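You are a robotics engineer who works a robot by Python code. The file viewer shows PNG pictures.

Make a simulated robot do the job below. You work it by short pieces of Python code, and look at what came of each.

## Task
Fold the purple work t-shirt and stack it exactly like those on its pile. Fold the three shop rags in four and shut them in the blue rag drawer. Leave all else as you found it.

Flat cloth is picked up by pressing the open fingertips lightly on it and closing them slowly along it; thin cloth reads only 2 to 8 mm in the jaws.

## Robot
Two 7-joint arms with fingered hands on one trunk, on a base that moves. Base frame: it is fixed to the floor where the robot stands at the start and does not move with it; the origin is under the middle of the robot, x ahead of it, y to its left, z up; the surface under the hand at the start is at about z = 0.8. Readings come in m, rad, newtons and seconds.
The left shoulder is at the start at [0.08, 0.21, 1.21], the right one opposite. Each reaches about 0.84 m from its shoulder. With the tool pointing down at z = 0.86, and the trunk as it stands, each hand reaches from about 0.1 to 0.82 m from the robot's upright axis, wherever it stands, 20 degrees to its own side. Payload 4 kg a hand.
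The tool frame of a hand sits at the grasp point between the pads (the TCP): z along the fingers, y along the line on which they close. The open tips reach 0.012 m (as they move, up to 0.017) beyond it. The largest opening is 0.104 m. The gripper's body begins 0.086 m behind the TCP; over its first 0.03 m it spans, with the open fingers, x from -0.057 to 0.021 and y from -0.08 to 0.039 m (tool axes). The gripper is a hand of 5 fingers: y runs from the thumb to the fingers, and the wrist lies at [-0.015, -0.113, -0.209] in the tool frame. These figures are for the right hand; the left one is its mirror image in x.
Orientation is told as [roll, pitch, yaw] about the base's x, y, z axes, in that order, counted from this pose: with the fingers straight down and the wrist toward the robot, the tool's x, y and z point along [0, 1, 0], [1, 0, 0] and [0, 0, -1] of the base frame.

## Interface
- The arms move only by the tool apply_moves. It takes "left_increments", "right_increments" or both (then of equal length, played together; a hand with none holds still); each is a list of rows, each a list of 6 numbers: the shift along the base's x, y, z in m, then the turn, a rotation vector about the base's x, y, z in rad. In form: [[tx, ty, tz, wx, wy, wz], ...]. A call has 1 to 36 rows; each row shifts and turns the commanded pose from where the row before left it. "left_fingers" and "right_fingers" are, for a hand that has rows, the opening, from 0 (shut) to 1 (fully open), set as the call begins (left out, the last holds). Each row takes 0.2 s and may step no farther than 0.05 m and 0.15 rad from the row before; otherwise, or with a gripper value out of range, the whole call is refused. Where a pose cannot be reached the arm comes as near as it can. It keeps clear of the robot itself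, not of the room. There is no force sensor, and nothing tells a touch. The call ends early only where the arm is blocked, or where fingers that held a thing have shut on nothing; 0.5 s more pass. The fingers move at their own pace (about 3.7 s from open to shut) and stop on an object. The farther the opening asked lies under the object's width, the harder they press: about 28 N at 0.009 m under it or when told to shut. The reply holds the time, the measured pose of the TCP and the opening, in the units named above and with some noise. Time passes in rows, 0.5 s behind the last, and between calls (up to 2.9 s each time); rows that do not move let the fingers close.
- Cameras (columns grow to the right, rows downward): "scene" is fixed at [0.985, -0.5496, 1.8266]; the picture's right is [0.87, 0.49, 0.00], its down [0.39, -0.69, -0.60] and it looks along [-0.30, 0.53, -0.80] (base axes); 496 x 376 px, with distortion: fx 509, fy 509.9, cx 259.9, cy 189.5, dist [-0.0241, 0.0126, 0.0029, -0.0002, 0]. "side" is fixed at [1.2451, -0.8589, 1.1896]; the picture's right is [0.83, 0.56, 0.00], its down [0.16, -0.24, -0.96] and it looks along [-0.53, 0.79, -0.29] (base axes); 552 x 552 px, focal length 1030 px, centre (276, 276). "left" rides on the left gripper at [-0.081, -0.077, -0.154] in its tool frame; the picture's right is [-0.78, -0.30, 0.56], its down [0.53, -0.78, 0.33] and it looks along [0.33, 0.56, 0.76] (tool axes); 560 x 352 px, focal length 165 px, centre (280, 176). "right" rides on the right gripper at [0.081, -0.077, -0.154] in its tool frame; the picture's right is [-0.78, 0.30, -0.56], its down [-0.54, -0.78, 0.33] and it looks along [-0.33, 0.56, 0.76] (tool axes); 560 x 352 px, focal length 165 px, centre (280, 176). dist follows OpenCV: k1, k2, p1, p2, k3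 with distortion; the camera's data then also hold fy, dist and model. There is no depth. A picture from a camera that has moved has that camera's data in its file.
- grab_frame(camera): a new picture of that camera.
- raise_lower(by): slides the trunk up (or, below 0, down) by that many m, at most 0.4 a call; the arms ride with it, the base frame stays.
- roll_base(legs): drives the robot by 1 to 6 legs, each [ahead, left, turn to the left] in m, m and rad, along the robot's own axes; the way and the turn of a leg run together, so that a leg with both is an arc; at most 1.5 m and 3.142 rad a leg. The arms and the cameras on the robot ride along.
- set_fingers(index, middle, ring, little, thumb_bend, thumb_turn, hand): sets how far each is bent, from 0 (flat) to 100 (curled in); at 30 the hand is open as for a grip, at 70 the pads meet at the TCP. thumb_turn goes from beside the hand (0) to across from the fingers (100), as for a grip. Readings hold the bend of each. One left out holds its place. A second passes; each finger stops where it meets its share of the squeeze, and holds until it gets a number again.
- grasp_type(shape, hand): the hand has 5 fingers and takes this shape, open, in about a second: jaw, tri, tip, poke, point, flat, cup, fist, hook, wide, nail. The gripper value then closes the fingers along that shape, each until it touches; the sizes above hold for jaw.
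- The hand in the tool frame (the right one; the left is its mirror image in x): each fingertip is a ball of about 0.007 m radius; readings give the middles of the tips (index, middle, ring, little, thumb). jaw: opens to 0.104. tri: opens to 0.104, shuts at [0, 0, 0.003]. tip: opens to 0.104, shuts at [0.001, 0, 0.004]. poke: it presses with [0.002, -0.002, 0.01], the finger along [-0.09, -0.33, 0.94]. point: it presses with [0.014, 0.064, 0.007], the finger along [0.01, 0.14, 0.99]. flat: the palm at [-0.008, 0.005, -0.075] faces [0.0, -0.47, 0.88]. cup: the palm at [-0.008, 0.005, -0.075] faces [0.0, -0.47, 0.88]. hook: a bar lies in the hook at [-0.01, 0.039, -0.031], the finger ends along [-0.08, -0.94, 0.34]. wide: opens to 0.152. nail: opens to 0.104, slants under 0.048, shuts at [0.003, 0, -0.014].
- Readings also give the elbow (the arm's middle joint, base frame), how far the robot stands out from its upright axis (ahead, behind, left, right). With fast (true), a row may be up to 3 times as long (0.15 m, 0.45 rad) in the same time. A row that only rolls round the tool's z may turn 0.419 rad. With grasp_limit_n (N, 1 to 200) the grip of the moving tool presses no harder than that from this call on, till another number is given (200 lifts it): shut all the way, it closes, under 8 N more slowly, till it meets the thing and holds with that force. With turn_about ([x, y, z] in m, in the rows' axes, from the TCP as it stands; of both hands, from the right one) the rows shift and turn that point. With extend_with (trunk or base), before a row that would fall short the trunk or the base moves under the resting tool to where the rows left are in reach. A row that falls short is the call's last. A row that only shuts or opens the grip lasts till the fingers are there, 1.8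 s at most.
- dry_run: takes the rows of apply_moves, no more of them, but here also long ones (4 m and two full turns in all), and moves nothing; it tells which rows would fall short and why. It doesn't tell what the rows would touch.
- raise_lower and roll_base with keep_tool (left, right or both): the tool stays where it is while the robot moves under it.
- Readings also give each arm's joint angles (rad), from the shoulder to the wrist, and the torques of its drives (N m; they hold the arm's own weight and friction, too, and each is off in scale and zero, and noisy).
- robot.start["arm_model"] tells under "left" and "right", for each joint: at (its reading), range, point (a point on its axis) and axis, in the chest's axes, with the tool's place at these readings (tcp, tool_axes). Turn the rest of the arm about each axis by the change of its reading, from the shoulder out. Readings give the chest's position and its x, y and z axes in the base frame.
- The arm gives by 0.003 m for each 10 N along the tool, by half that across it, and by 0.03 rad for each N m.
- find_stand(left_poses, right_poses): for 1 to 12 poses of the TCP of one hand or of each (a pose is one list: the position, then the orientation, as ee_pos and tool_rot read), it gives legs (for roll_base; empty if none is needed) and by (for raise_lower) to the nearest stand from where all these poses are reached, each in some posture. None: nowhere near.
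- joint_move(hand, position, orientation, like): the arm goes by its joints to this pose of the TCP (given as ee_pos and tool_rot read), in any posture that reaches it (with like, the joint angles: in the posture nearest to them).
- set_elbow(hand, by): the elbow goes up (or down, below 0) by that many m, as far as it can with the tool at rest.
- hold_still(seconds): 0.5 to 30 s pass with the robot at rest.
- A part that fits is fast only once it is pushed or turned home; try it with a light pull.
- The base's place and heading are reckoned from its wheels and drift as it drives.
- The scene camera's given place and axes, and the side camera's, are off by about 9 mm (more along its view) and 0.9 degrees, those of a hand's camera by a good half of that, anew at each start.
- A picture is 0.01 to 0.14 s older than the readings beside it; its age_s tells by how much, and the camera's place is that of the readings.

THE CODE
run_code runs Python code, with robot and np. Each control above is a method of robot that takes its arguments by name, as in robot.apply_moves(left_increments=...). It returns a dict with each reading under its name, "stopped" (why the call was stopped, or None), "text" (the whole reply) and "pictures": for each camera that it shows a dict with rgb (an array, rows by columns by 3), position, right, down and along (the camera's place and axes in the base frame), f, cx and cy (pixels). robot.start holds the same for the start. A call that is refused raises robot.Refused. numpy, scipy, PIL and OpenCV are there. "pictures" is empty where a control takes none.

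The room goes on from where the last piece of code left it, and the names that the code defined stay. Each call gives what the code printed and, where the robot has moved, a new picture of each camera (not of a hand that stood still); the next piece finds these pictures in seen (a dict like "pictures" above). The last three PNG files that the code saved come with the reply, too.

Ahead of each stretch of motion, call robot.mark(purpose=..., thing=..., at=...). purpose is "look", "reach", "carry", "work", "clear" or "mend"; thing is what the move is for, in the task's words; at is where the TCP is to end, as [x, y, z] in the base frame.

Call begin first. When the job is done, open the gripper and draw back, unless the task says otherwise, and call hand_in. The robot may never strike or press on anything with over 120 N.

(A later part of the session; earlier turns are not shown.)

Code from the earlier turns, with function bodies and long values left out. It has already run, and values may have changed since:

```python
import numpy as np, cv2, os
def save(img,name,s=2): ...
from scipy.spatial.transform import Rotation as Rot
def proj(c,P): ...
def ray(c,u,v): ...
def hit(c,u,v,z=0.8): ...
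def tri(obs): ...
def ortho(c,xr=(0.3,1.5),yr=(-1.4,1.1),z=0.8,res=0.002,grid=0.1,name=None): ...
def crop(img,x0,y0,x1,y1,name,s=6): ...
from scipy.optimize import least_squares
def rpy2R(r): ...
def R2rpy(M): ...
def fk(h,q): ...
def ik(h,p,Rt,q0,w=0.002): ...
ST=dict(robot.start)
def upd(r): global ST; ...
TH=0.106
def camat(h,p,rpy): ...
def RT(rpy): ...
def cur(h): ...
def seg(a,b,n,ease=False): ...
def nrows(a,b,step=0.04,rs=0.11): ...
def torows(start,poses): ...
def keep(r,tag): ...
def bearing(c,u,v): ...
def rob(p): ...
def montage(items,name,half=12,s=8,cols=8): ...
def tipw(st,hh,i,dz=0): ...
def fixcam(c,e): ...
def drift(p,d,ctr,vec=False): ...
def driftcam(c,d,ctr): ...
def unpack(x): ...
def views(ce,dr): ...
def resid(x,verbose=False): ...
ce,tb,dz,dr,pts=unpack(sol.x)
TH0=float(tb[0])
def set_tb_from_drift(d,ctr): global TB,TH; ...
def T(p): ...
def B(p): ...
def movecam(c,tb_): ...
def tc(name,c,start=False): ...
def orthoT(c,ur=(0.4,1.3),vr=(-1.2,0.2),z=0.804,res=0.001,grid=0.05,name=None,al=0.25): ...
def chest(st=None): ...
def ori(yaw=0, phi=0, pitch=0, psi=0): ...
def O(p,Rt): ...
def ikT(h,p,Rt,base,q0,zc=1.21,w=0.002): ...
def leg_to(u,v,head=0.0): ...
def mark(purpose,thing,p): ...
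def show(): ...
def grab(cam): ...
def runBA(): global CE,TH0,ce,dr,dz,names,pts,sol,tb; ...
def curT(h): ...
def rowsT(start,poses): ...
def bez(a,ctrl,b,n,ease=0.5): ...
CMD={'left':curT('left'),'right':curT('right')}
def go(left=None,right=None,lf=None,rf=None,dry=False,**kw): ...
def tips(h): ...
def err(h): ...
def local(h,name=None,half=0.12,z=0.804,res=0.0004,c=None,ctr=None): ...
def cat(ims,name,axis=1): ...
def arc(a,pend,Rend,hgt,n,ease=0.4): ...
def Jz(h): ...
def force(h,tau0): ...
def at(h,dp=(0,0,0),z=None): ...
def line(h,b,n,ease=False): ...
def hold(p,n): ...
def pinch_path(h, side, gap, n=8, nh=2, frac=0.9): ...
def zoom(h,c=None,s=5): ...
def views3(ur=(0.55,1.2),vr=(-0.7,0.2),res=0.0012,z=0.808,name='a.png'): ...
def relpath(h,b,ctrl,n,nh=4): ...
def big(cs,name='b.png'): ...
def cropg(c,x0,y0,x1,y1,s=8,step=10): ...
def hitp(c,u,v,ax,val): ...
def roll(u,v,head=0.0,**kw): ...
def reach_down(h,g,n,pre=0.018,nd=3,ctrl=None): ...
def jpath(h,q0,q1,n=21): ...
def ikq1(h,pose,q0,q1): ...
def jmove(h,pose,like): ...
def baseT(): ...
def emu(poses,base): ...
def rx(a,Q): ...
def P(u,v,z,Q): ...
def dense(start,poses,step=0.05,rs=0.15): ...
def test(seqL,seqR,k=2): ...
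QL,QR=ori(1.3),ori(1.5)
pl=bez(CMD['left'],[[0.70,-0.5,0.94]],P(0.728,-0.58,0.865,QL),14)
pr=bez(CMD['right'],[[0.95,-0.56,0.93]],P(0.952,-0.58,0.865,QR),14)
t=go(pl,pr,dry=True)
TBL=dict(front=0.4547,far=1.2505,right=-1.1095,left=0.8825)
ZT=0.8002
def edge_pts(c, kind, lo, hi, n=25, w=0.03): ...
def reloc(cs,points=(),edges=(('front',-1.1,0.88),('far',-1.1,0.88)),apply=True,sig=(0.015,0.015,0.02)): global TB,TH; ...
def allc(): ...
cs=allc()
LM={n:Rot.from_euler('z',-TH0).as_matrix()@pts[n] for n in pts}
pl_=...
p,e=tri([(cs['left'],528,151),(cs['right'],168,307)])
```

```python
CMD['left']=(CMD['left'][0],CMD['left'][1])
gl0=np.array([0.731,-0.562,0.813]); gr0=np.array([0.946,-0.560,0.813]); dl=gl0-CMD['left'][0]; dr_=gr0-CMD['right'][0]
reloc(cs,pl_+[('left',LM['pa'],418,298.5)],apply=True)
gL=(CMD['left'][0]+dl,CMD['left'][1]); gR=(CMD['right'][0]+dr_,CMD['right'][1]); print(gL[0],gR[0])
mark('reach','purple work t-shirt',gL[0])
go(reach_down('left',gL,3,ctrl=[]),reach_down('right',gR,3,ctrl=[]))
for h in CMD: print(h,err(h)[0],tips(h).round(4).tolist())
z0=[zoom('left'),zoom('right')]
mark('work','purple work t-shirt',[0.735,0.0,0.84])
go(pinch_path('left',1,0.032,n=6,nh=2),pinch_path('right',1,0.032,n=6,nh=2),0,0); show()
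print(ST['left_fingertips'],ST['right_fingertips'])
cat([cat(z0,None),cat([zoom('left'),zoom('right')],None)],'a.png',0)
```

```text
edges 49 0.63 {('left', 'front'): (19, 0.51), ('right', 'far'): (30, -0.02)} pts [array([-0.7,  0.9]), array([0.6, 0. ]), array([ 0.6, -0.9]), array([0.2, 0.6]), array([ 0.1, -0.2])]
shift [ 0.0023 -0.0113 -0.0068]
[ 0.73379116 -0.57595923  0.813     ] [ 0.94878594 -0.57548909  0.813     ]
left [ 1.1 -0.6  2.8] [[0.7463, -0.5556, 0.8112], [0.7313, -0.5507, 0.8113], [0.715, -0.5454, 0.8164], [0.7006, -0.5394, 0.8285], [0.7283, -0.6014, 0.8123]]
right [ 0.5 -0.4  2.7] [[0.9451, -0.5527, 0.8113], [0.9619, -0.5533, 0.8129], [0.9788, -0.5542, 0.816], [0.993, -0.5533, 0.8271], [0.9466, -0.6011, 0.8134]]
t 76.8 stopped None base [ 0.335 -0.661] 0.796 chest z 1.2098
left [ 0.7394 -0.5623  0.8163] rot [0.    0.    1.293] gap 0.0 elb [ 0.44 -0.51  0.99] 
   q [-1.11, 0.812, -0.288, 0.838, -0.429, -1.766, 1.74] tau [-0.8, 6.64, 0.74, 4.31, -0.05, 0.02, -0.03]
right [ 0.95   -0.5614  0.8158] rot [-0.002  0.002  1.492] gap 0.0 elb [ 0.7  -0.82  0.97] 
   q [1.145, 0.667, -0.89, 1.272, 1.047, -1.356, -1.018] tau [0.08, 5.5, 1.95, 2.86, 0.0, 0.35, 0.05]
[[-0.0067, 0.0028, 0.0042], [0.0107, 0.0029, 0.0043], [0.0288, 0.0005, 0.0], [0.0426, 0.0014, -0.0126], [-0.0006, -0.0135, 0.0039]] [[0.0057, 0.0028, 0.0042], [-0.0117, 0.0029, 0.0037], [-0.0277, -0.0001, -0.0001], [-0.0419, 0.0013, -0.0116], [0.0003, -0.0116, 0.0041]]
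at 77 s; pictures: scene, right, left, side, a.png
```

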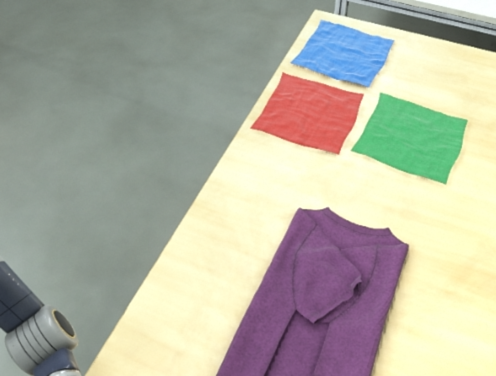

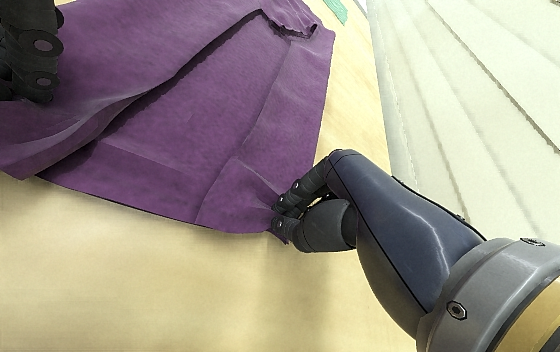

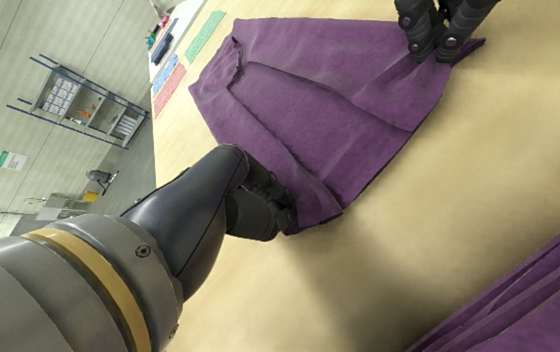

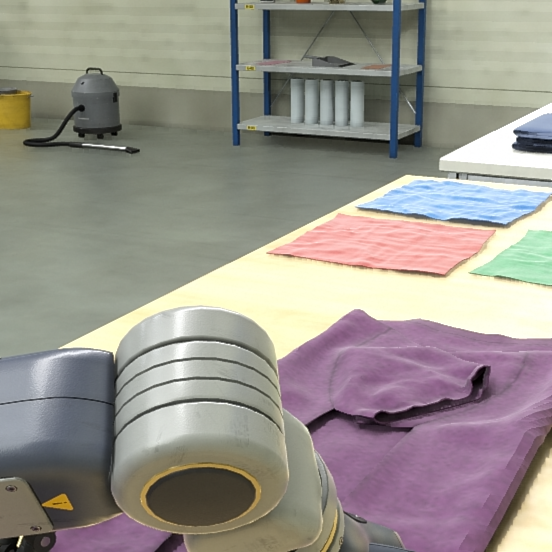

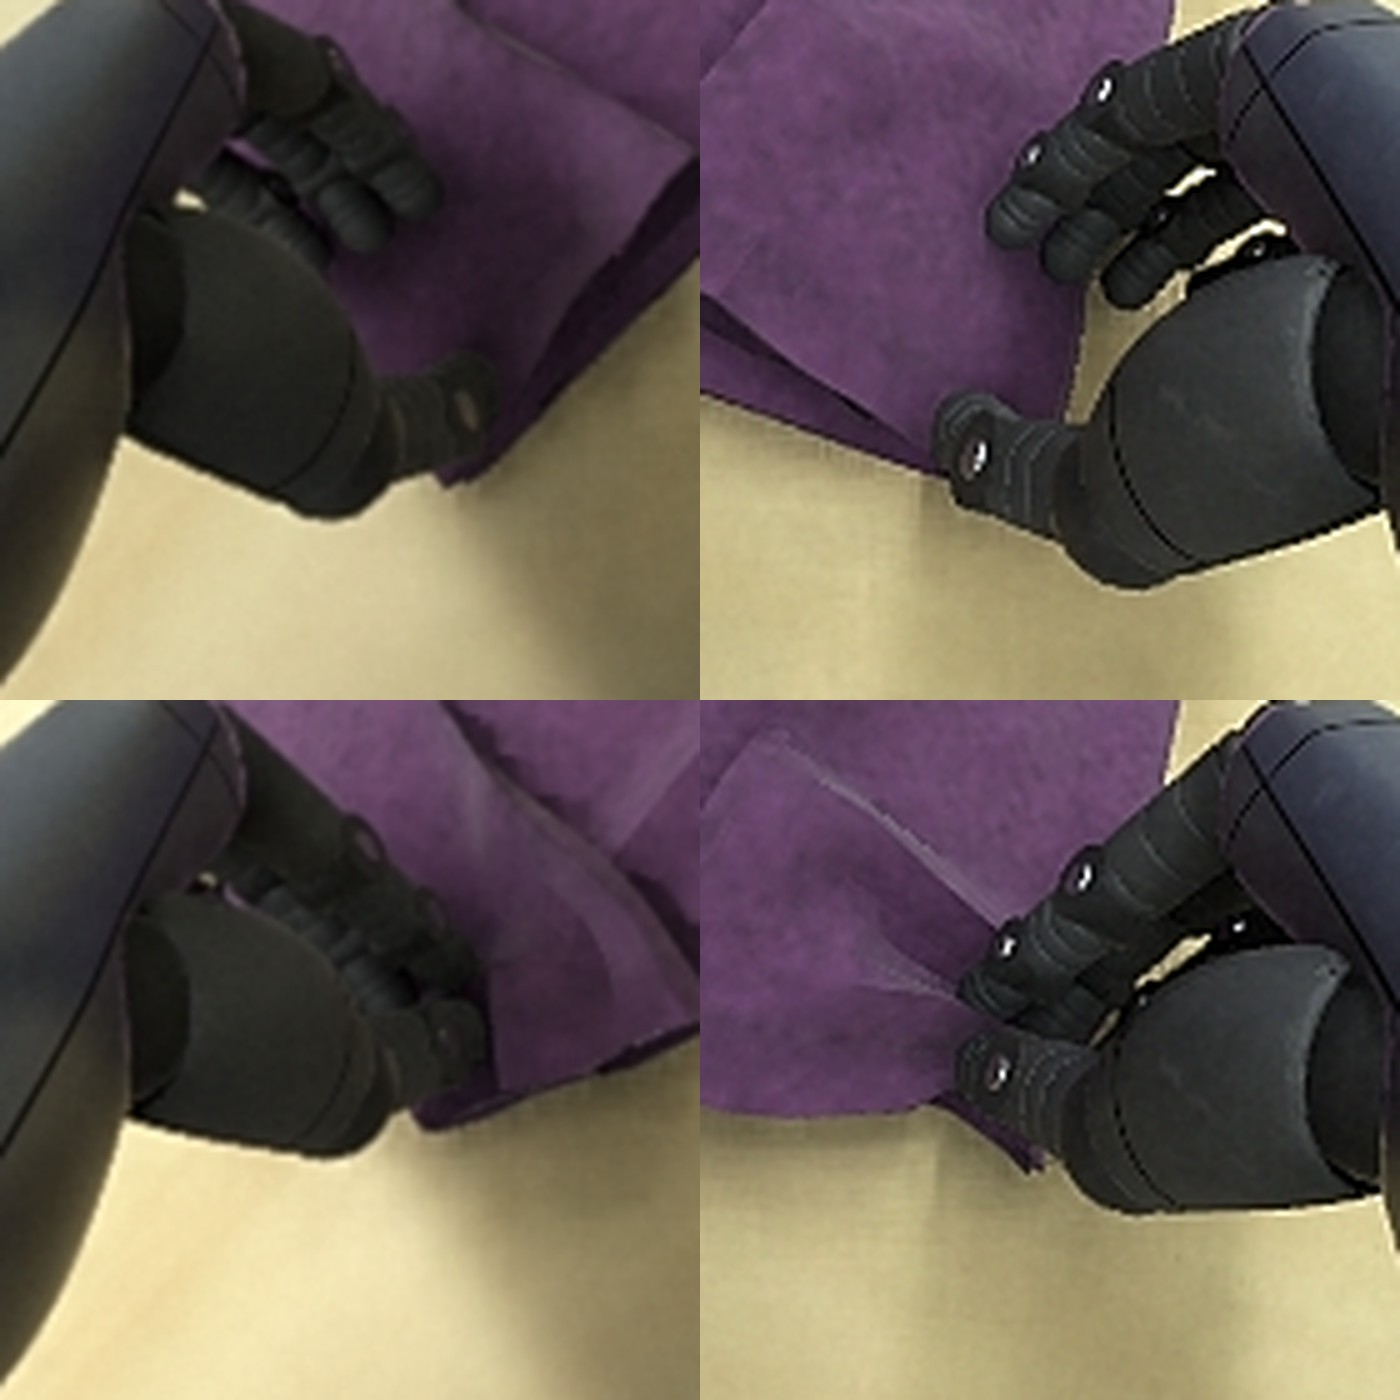

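```python
ends={h:(CMD[h][0]+[0,0.145,0.18],CMD[h][1]) for h in CMD}
pth={h:bez(CMD[h],[CMD[h][0]+[0,0.045,0.11]],ends[h],12,0.4) for h in CMD}
t=go(pth['left'],pth['right'],dry=True)
if t.startswith('every'):
    go(pth['left'],pth['right']); show(); cs=allc(); big(cs)
```

```text
every row is in reach
left fingertips at the last pose, as now bent (base frame): [[0.772, -0.317, 0.988], [0.758, -0.315, 0.989], [0.737, -0.315, 0.993], [0.722, -0.311, 1.006], [0.764, -0.33, 0.99]]
right fingertips at the last pose, as now bent (base frame): [[0.969, -0.293, 0.989], [0.987, -0.292, 0.989], [1.003, -0.295, 0.993], [1.017, -0.293, 1.005], [0.975, -0.306, 0.989]]
t 80.9 stopped None base [ 0.335 -0.661] 0.796 chest z 1.2087
left [ 0.7377 -0.4173  0.9925] rot [0.003 0.    1.291] gap 0.0 elb [ 0.46 -0.48  1.01] 
   q [-0.906, 0.909, -0.066, 1.3, -0.665, -2.019, 1.093] tau [-0.32, 8.56, -0.41, 5.39, -1.0, 0.4, 0.0]
right [ 0.9506 -0.4163  0.9927] rot [0.002 0.004 1.49 ] gap 0.0 elb [ 0.8  -0.75  1.06] 
   q [0.73, 1.1, -0.791, 1.23, 1.121, -1.473, -0.524] tau [-0.08, 9.65, 4.73, 3.32, 0.32, 0.82, 0.06]
at 81 s; pictures: scene, right, left, side, b.png
```

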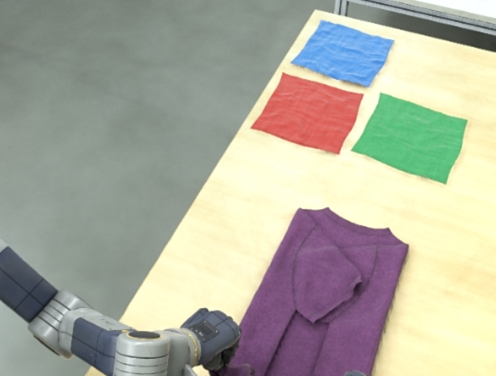

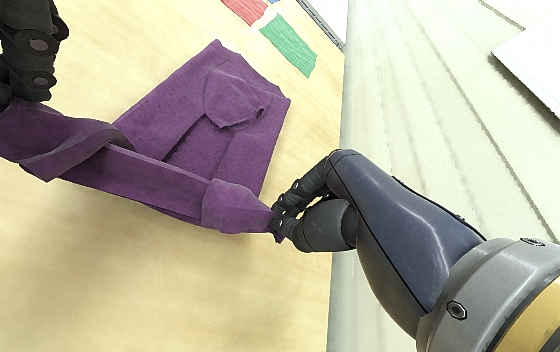

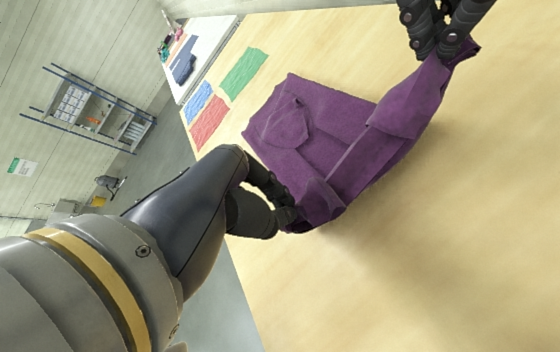

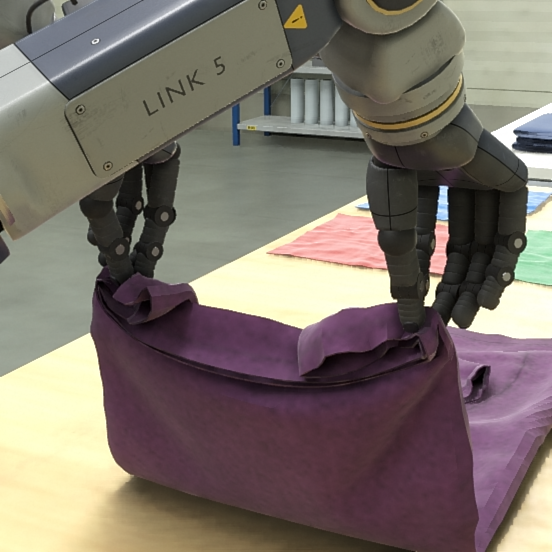

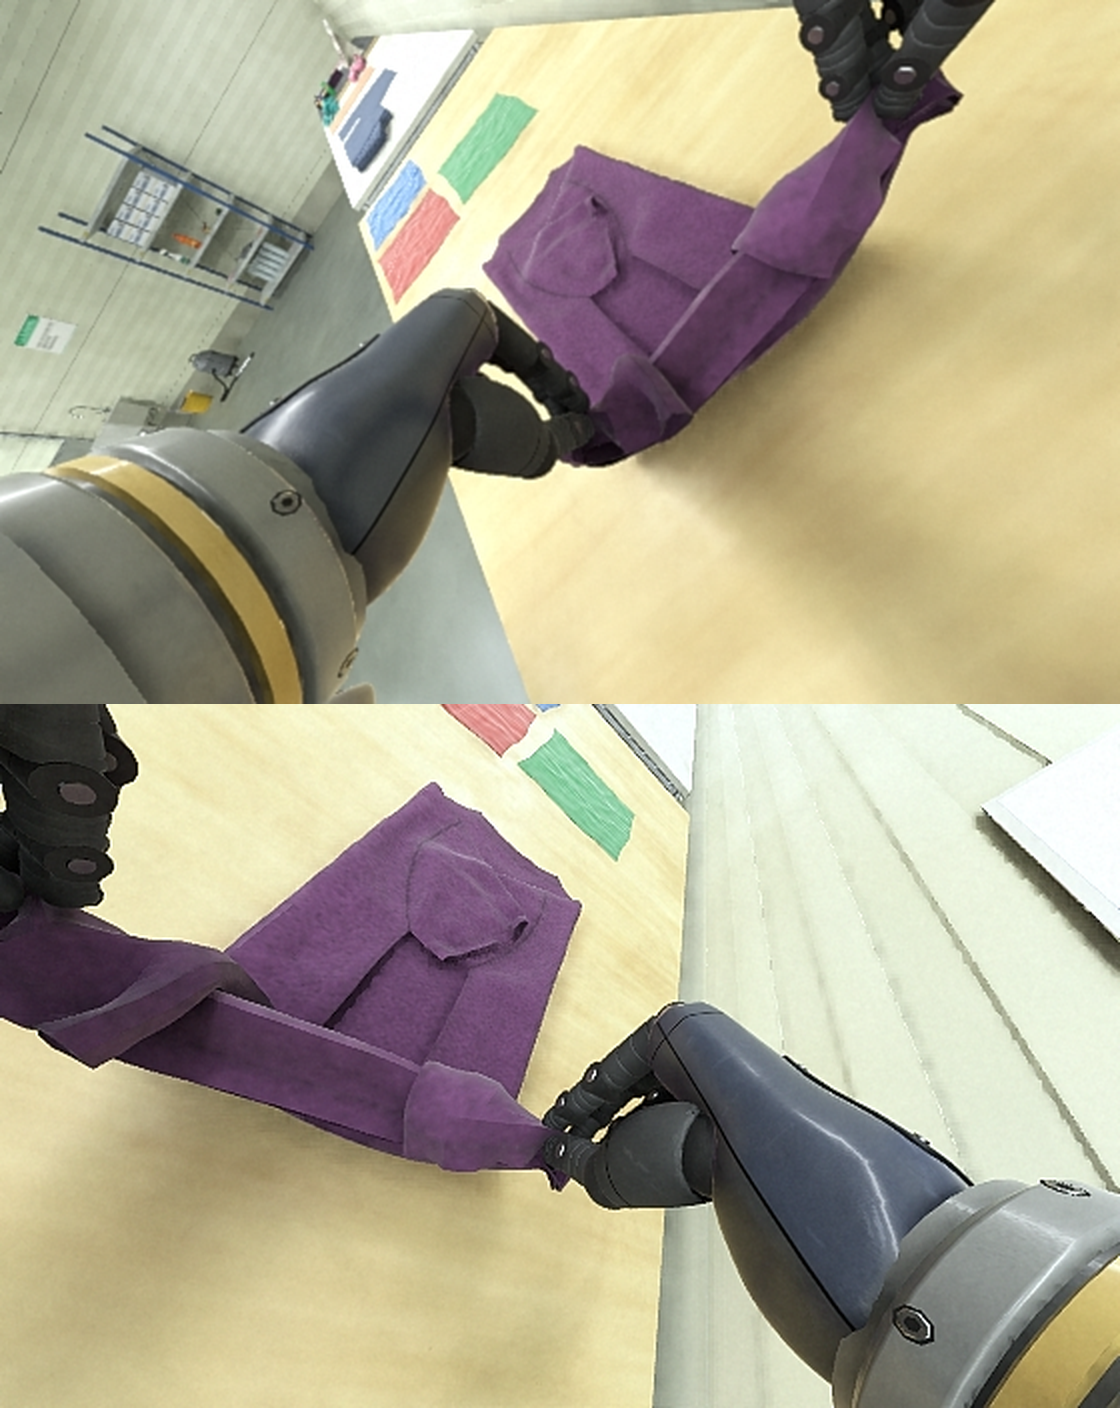

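```python
b0=baseT(); mark('work','purple work t-shirt',CMD['left'][0]+[0,0.275,0])
roll(b0[0],b0[1]+0.275,b0[2]); show(); cs=allc()
x=reloc(cs,apply=False)
montage([(n+k,cs[k],*proj(cs[k],LM[n])) for k,n in [('left','r1'),('left','r3'),('left','g1'),('left','g2'),('right','r3'),('right','g1'),('right','g2')]],'b.png',half=16,s=7,cols=7)
orthoT(cs['scene'],(0.6,1.1),(-0.35,0.2),z=0.808,res=0.0006,name='a.png',grid=0.025)
print([(k,n,proj(cs[k],LM[n]).round(1)) for k,n in [('left','r1'),('left','r3'),('left','g1'),('left','g2'),('right','r3'),('right','g1'),('right','g2')]])
```

```text
t 83.7 stopped None base [ 0.341 -0.385] 0.791 chest z 1.2087
left [ 0.7439 -0.1468  0.9925] rot [0.003 0.    1.291] gap 0.0 elb [ 0.47 -0.21  1.01] 
   q [-0.906, 0.909, -0.066, 1.3, -0.665, -2.019, 1.094] tau [-0.23, 8.93, -0.53, 4.87, -1.06, 0.4, 0.06]
right [ 0.9568 -0.1459  0.9929] rot [0.002 0.004 1.49 ] gap 0.0 elb [ 0.81 -0.48  1.06] 
   q [0.73, 1.1, -0.791, 1.23, 1.121, -1.473, -0.524] tau [0.39, 9.08, 4.81, 3.68, 0.32, 0.77, 0.07]
edges 47 0.36 {('left', 'front'): (9, 0.45), ('right', 'far'): (24, -0.23), ('left', 'far'): (14, 0.03)} pts []
shift [-0.0027 -0.     -0.0083]
[('left', 'r1', array([210.7, 189.4])), ('left', 'r3', array([253.4, 136. ])), ('left', 'g1', array([255.3, 127.2])), ('left', 'g2', array([306.8,  67.5])), ('right', 'r3', array([216.2,  57.8])), ('right', 'g1', array([228.7,  60.8])), ('right', 'g2', array([295.4, 117.7]))]
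at 84 s; pictures: scene, right, left, side, b.png, a.png
```

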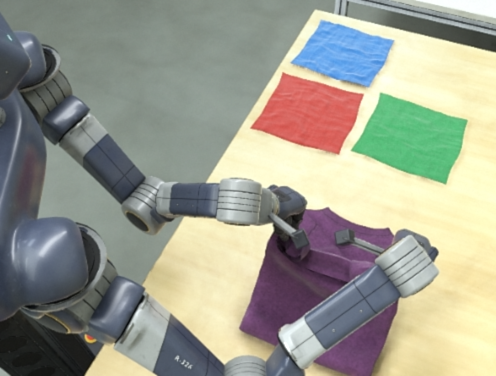

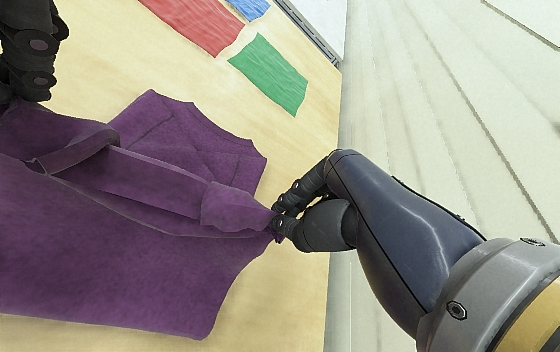

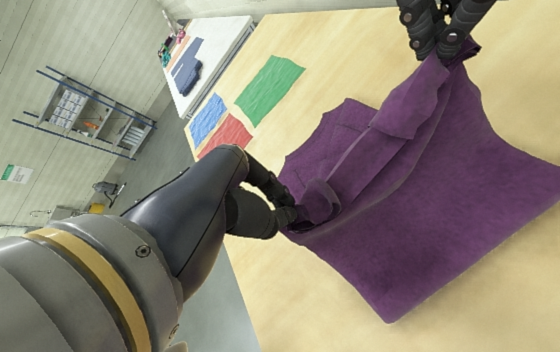

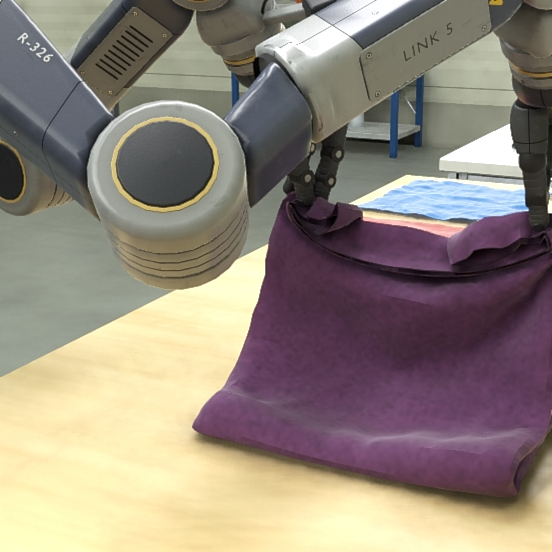

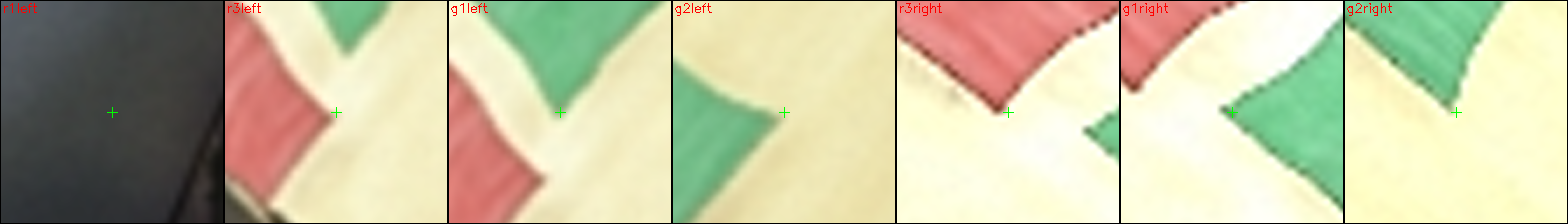

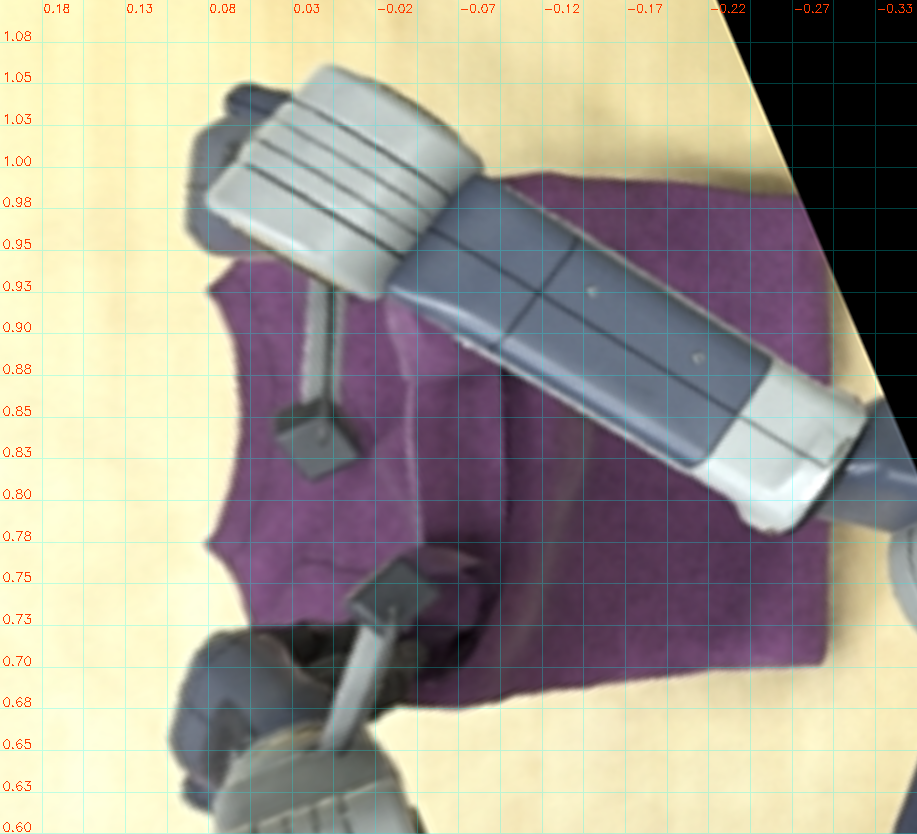

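```python
def offs(k,n,dx,dy,s=7): 
    p=proj(cs[k],LM[n]); return (k,LM[n],p[0]+dx/s,p[1]+dy/s)
reloc(cs,[offs('left','r3',-2,6),offs('left','g1',-4,5),offs('left','g2',-3,6),offs('right','r3',-9,1),offs('right','g1',-10,-2),offs('right','g2',-4,0)])
print(CMD['left'][0],CMD['right'][0])
ends={'left':P(0.738,-0.013,0.837,rx(-0.25,CMD['left'][1])),'right':P(0.950,-0.013,0.837,rx(-0.25,CMD['right'][1]))}
print(ends['left'][1][:,2])
pth={h:bez(CMD[h],[ends[h][0]+[0,-0.045,0.09]],ends[h],14,0.4) for h in CMD}
t=go(pth['left'],pth['right'],dry=True)
if t.startswith('every'):
    mark('work','purple work t-shirt',ends['left'][0])
    go(pth['left'],pth['right']); show(); cs=views3(ur=(0.6,1.1),vr=(-0.4,0.2),res=0.0008); big(cs)
```

```text
edges 47 0.36 {('left', 'front'): (9, 0.46), ('right', 'far'): (24, -0.24), ('left', 'far'): (14, -0.01)} pts [array([0.2, 0.1]), array([0.4, 0.2]), array([ 0. , -0.1]), array([-0.1, -0.3]), array([0.2, 0. ]), array([-0. , -0.3])]
shift [-0.0025  0.0062 -0.0078]
[ 0.74326065 -0.143783    0.9925    ] [ 0.9561714  -0.14451412  0.9929    ]
[-0.00287703 -0.24657918 -0.96911838]
every row is in reach
left fingertips at the last pose, as now bent (base frame): [[0.729, 0.082, 0.832], [0.715, 0.082, 0.832], [0.694, 0.084, 0.836], [0.679, 0.091, 0.847], [0.721, 0.07, 0.837]]
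right fingertips at the last pose, as now bent (base frame): [[0.926, 0.106, 0.832], [0.944, 0.107, 0.832], [0.96, 0.104, 0.837], [0.973, 0.11, 0.849], [0.932, 0.093, 0.836]]
t 87.8 stopped None base [ 0.339 -0.379] 0.783 chest z 1.2087
left [ 0.7383 -0.0133  0.8381] rot [-0.071  0.236  1.271] gap 0.0 elb [ 0.42 -0.15  0.96] 
   q [-0.618, 0.688, 0.136, 1.176, -0.393, -1.566, 0.962] tau [-0.11, 8.23, -0.5, 6.57, -0.66, 0.54, -0.02]
right [ 0.9498 -0.0136  0.8366] rot [-0.023  0.255  1.48 ] gap 0.0 elb [ 0.77 -0.31  1.1 ] 
   q [0.115, 1.237, -0.838, 0.279, 1.016, -1.101, -0.686] tau [-0.38, 11.78, 1.57, 3.82, 0.26, 0.57, 0.07]
at 88 s; pictures: scene, right, left, side, a.png, b.png
```

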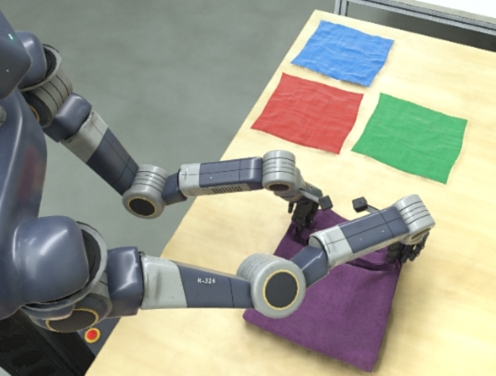

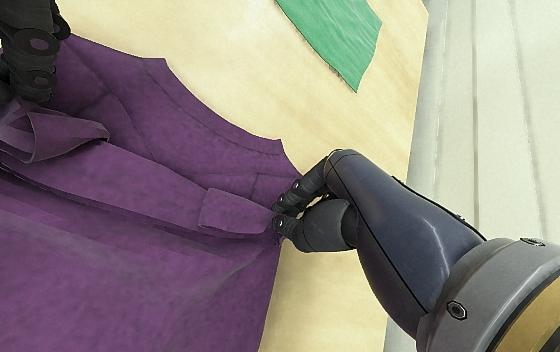

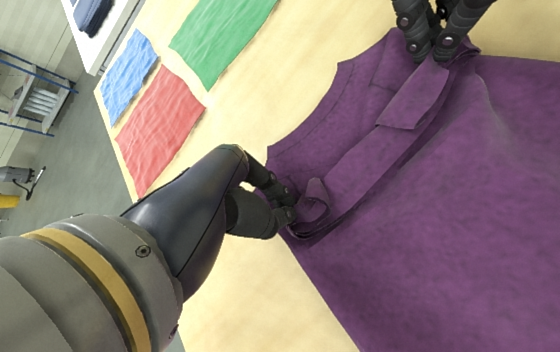

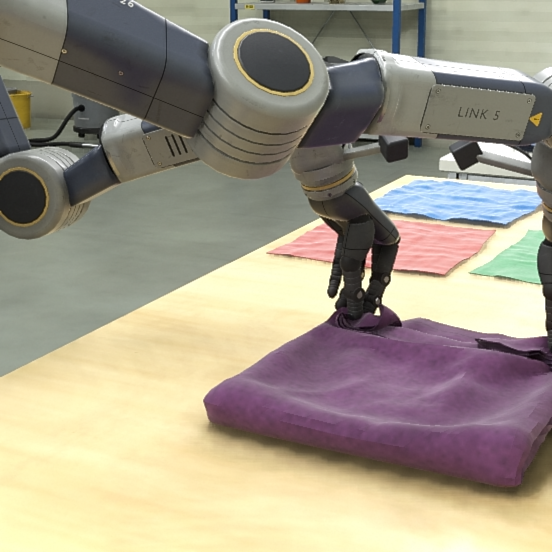

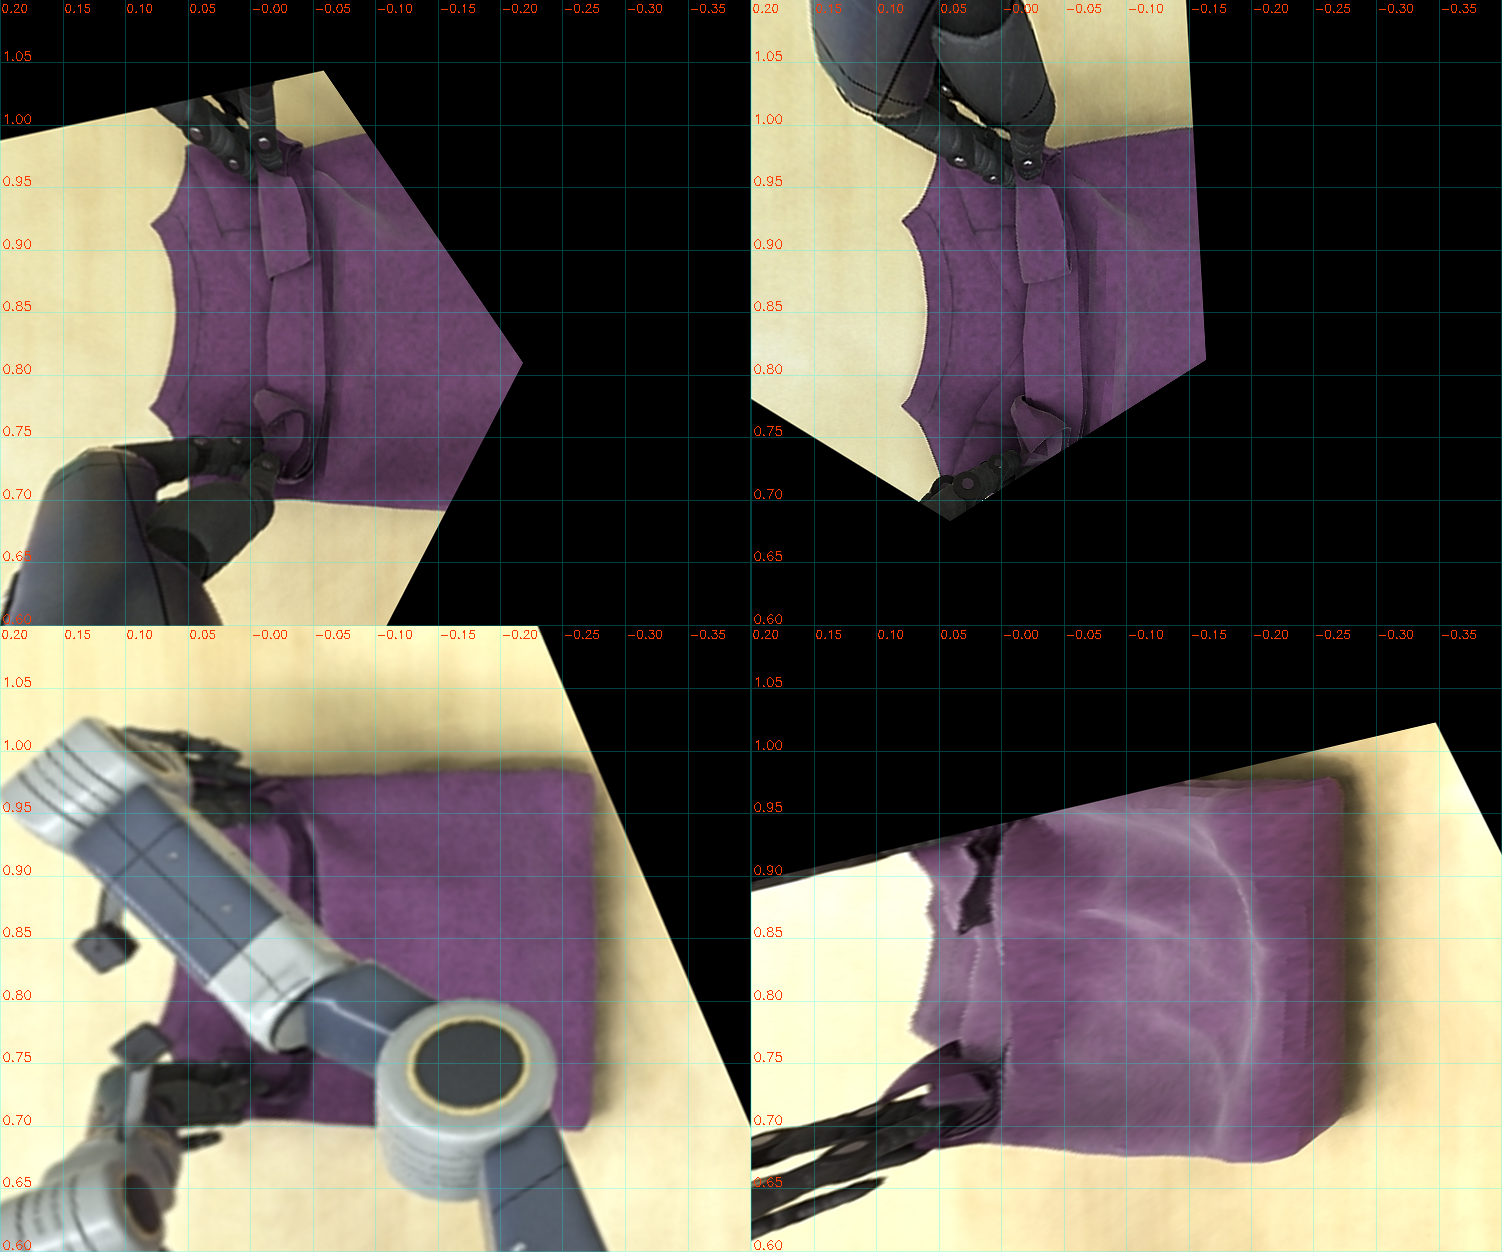

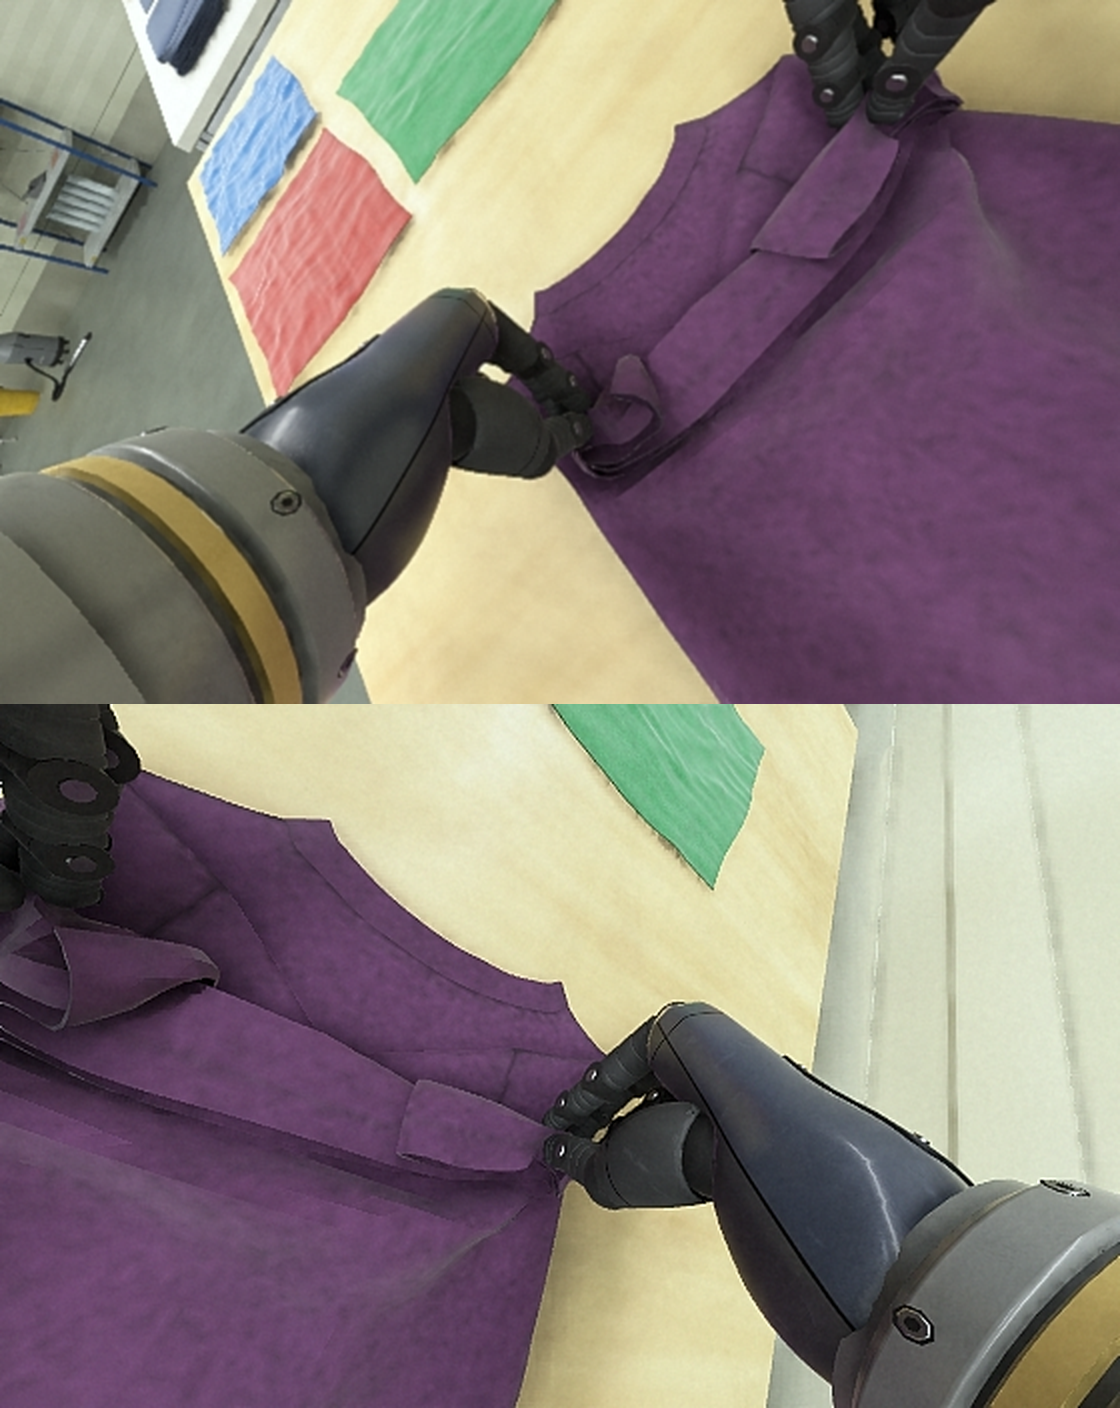

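```python
def tcp_for(tip_pos,Q,loc): return np.array(tip_pos,float)-Q@np.array(loc,float)
pth={}
for h,u,Q0 in(('left',0.746,ori(1.27)),('right',0.943,ori(1.48))):
    Qs=rx(0.28,Q0); loc=[0,-0.031,0.003]
    a=(tcp_for([u,-0.058,0.829],Qs,loc),Qs); b=(tcp_for([u,0.042,0.826],Qs,loc),Qs)
    m=(CMD[h][0]+[0,-0.004,0.004],rx(-0.02,Q0))
    p=seg(CMD[h],m,4)+seg(m,a,5)+seg(a,b,9)
    e=P(0.732 if h=='left' else 0.95,0.035,0.89,Q0)
    p+=bez(b,[b[0]+[0,0.01,0.03]],e,5); pth[h]=p; print(a[0],b[0])
t=go(pth['left'],pth['right'],dry=True)
if t.startswith('every'):
    mark('work','purple work t-shirt',b[0])
    go(pth['left'],pth['right'],0.45,0.45); show(); cs=views3(ur=(0.6,1.1),vr=(-0.4,0.2),res=0.0008,z=0.815); big(cs)
```

```text
[ 0.75518471 -0.03037402  0.84006554] [0.75518471 0.06962598 0.83706554]
[ 0.94581082 -0.02915907  0.8404149 ] [0.94581082 0.07084093 0.8374149 ]
every row is in reach
left fingertips at the last pose, as now bent (base frame): [[0.717, 0.128, 0.886], [0.703, 0.13, 0.887], [0.682, 0.131, 0.891], [0.668, 0.135, 0.904], [0.709, 0.117, 0.888]]
right fingertips at the last pose, as now bent (base frame): [[0.919, 0.155, 0.886], [0.937, 0.155, 0.886], [0.953, 0.152, 0.89], [0.967, 0.154, 0.902], [0.926, 0.142, 0.887]]
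t 96.2 stopped None base [ 0.339 -0.379] 0.783 chest z 1.2088
left [0.7322 0.0347 0.8906] rot [ 0.    -0.002  1.267] gap 0.0471 elb [ 0.42 -0.14  0.97] 
   q [-0.578, 0.7, 0.047, 1.271, -0.572, -1.581, 0.899] tau [0.06, 8.62, -0.46, 6.63, -0.92, 0.53, -0.11]
right [0.9492 0.0336 0.8904] rot [0.    0.004 1.475] gap 0.0472 elb [ 0.78 -0.33  1.1 ] 
   q [0.195, 1.225, -0.843, 0.466, 1.152, -1.009, -0.658] tau [0.37, 11.17, 2.58, 4.33, 0.27, 0.74, 0.11]
at 96 s; pictures: scene, right, left, side, a.png, b.png
```

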